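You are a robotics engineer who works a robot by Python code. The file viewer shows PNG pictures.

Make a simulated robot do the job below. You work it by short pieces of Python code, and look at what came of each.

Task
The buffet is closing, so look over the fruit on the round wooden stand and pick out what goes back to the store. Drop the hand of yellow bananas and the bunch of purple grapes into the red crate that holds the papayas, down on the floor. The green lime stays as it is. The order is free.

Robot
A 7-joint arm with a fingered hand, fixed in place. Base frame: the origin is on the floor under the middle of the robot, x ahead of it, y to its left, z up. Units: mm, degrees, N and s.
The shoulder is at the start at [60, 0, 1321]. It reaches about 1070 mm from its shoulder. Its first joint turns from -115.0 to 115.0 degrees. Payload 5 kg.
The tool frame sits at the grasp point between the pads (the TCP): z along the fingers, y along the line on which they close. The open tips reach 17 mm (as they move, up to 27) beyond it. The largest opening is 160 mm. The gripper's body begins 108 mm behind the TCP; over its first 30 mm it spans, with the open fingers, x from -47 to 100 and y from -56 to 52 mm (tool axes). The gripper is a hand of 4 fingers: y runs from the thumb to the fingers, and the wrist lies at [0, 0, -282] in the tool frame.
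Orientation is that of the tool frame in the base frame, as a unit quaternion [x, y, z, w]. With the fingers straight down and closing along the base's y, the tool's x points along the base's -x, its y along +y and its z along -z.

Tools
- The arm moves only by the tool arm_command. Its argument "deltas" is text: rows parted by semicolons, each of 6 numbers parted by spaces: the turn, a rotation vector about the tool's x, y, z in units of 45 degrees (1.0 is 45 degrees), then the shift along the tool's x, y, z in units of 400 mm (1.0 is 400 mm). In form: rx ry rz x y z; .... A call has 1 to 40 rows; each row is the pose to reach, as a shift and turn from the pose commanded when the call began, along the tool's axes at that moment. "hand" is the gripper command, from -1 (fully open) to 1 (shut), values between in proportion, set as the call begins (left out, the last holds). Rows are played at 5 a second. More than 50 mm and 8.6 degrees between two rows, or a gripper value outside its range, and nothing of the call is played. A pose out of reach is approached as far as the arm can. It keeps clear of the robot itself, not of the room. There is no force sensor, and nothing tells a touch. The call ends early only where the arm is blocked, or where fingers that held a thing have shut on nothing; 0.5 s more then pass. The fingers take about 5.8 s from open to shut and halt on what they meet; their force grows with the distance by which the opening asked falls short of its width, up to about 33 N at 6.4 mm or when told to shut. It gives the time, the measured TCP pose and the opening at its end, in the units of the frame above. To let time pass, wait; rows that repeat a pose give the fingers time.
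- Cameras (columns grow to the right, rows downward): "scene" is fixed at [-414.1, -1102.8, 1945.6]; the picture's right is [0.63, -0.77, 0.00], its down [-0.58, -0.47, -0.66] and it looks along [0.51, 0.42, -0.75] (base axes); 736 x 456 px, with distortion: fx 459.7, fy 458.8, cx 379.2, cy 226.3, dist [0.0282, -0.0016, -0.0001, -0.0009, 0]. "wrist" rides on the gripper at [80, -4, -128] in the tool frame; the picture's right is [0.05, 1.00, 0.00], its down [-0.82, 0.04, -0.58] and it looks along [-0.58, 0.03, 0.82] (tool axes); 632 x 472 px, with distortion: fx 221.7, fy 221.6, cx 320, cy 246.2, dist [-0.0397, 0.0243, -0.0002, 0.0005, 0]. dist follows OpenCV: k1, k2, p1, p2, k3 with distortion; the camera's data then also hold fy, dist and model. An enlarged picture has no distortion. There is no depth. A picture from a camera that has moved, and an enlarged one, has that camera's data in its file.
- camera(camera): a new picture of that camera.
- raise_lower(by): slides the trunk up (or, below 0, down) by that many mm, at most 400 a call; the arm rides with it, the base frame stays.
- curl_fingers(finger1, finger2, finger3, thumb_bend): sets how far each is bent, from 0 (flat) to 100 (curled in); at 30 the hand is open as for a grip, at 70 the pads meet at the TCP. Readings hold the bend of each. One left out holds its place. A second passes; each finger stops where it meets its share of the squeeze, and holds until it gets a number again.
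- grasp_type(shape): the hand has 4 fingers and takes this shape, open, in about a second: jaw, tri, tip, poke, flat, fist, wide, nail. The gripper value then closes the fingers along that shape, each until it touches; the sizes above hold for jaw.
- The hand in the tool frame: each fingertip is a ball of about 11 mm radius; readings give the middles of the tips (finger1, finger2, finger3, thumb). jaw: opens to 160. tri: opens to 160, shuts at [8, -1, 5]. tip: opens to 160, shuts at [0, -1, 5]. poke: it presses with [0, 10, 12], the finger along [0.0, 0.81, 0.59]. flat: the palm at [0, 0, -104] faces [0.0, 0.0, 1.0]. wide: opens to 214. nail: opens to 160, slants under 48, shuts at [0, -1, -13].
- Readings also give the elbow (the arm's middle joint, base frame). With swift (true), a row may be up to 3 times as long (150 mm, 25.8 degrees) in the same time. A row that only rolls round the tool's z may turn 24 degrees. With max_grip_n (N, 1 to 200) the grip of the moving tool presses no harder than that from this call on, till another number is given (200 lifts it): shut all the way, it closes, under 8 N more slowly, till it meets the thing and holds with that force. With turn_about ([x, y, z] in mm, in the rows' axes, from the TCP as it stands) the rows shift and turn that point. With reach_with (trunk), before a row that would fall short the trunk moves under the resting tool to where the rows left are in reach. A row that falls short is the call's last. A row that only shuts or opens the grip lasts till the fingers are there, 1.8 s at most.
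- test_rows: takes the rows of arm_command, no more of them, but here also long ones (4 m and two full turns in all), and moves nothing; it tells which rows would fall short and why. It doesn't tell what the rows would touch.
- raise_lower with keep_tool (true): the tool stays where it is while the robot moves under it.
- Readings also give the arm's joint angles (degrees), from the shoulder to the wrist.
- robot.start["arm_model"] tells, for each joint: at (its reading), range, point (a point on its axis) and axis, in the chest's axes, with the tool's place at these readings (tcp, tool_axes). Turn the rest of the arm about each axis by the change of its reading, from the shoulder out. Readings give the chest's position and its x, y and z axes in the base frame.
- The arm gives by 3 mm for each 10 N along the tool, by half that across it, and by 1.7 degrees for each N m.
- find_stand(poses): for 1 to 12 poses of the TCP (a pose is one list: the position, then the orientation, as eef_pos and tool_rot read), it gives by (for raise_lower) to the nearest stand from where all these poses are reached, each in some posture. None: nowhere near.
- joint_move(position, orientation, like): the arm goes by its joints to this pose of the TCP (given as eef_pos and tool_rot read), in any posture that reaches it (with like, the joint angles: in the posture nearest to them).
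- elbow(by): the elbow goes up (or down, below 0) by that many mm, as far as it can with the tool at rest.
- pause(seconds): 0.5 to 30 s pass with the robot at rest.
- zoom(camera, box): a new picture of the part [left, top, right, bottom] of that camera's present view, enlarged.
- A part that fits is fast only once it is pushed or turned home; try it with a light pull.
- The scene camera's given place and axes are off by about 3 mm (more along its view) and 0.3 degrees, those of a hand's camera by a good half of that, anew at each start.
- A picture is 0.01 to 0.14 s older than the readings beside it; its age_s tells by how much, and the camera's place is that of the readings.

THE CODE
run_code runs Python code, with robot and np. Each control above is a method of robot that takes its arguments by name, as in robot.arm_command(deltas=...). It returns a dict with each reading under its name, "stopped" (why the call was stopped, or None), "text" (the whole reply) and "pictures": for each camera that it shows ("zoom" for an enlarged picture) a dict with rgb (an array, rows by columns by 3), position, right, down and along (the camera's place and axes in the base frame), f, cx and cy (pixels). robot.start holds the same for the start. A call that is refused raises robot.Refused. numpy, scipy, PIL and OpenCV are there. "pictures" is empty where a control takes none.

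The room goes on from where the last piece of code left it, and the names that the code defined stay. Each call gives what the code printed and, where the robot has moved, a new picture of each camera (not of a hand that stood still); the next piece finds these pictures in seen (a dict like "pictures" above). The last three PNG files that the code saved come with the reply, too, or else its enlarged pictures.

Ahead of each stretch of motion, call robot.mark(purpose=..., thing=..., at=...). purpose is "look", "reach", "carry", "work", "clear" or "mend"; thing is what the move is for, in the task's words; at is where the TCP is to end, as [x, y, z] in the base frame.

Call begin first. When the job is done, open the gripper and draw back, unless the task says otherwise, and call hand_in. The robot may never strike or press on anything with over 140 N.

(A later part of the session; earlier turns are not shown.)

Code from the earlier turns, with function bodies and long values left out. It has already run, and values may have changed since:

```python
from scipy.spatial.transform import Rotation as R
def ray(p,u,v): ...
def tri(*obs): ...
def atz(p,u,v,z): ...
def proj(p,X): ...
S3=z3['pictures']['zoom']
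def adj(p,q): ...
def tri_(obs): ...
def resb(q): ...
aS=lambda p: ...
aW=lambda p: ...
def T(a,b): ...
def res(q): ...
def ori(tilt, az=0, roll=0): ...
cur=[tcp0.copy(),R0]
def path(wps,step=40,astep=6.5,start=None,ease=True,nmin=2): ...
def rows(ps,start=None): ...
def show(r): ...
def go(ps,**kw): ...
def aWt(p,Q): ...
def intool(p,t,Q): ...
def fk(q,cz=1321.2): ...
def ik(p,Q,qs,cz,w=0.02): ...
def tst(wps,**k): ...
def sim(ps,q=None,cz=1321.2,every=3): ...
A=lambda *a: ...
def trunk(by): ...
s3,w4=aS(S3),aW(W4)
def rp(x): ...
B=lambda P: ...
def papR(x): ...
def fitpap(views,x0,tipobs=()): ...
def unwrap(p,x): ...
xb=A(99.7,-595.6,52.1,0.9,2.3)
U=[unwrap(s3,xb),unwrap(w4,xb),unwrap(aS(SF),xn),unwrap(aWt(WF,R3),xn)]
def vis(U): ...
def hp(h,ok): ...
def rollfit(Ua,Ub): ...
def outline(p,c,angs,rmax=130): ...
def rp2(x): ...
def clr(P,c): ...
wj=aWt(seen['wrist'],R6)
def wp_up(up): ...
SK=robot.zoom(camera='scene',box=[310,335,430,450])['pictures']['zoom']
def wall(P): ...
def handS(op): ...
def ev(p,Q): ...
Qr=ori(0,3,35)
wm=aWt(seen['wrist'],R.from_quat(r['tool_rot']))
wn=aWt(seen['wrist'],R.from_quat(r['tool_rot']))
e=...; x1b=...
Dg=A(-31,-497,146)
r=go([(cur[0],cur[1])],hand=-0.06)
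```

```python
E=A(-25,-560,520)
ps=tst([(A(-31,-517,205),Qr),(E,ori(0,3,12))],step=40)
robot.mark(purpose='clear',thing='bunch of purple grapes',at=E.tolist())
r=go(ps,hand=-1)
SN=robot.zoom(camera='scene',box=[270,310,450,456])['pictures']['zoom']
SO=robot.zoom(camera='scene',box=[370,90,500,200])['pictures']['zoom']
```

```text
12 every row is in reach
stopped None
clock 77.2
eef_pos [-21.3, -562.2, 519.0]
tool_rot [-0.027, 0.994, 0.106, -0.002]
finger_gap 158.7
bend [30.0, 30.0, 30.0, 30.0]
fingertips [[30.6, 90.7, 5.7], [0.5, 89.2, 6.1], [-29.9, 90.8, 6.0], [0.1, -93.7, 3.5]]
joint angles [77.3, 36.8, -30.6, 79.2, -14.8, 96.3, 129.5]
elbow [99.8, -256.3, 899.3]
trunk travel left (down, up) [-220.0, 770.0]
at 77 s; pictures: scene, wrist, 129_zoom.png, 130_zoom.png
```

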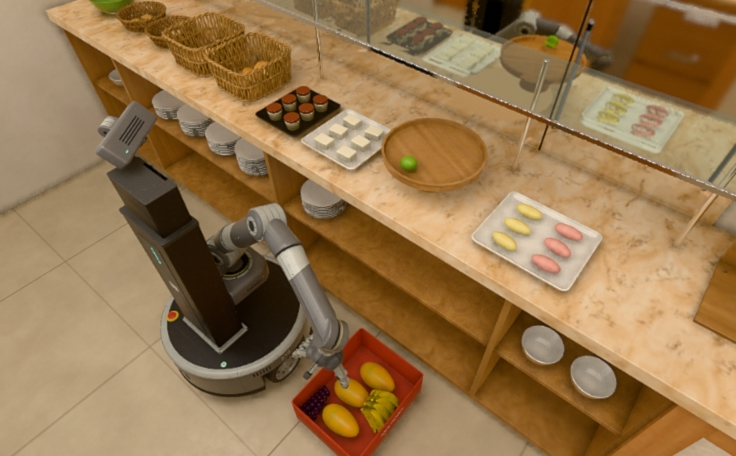

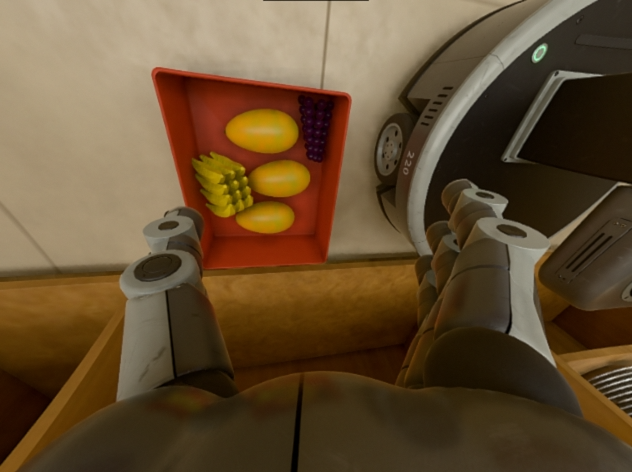

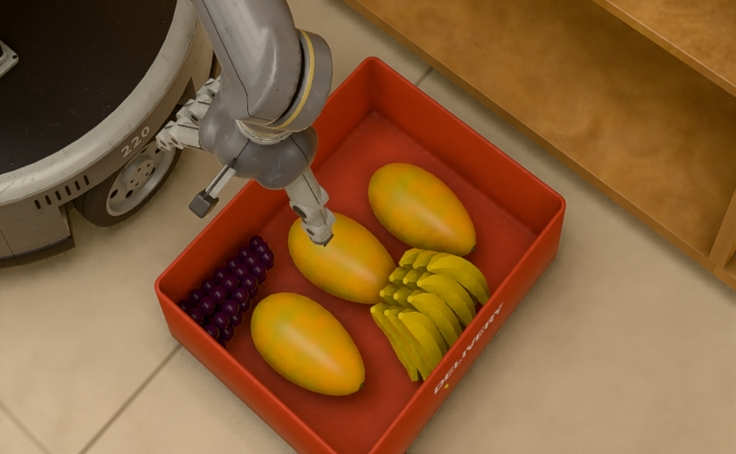

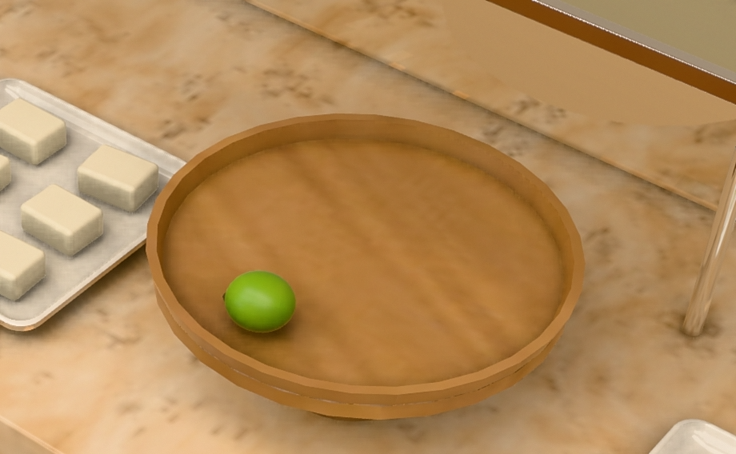

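```python
WO=robot.zoom(camera='wrist',box=[165,85,355,245])['pictures']['zoom'];wo=aWt(WO,R.from_quat(r['tool_rot']));sn=aS(SN)
c2=proj(wo,[99.5,-560,52])[0]
x,e=fitpap([(wo,outline(wo,c2,[0,25,50,90,130,230,270,310,335])),(sn,outline(SN,(342,258),[75,100,130,160,185,200,290,320,345]))],[100,-560,52,5,0]);print('middle',x,e,np.linalg.norm(x[:2]-xb[:2]),rollfit(U[0],unwrap(wo,x))[0])
for nm,c_ in (('first',(307,344)),('third',(422,210))):
    an=[0,20,150,180,210,240,270,300,330]
    print(nm,np.abs(np.array(outline(SN,c_,an))-np.array(outline(S3,c_,an))).max(),'px of about 1.4 mm')
```

```text
middle [  96.9 -559.6   58.8    9.     6.4] 1.1 36.108724707472014 (np.float64(0.77), 4, 5)
first 1.644462086375313 px of about 1.4 mm
third 1.5 px of about 1.4 mm
at 77 s; pictures: 132_zoom.png
```

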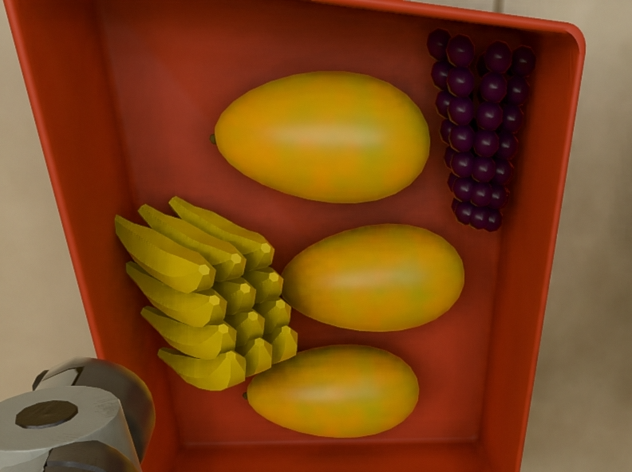

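Request:
hand_in()

```text
Handed in.
```

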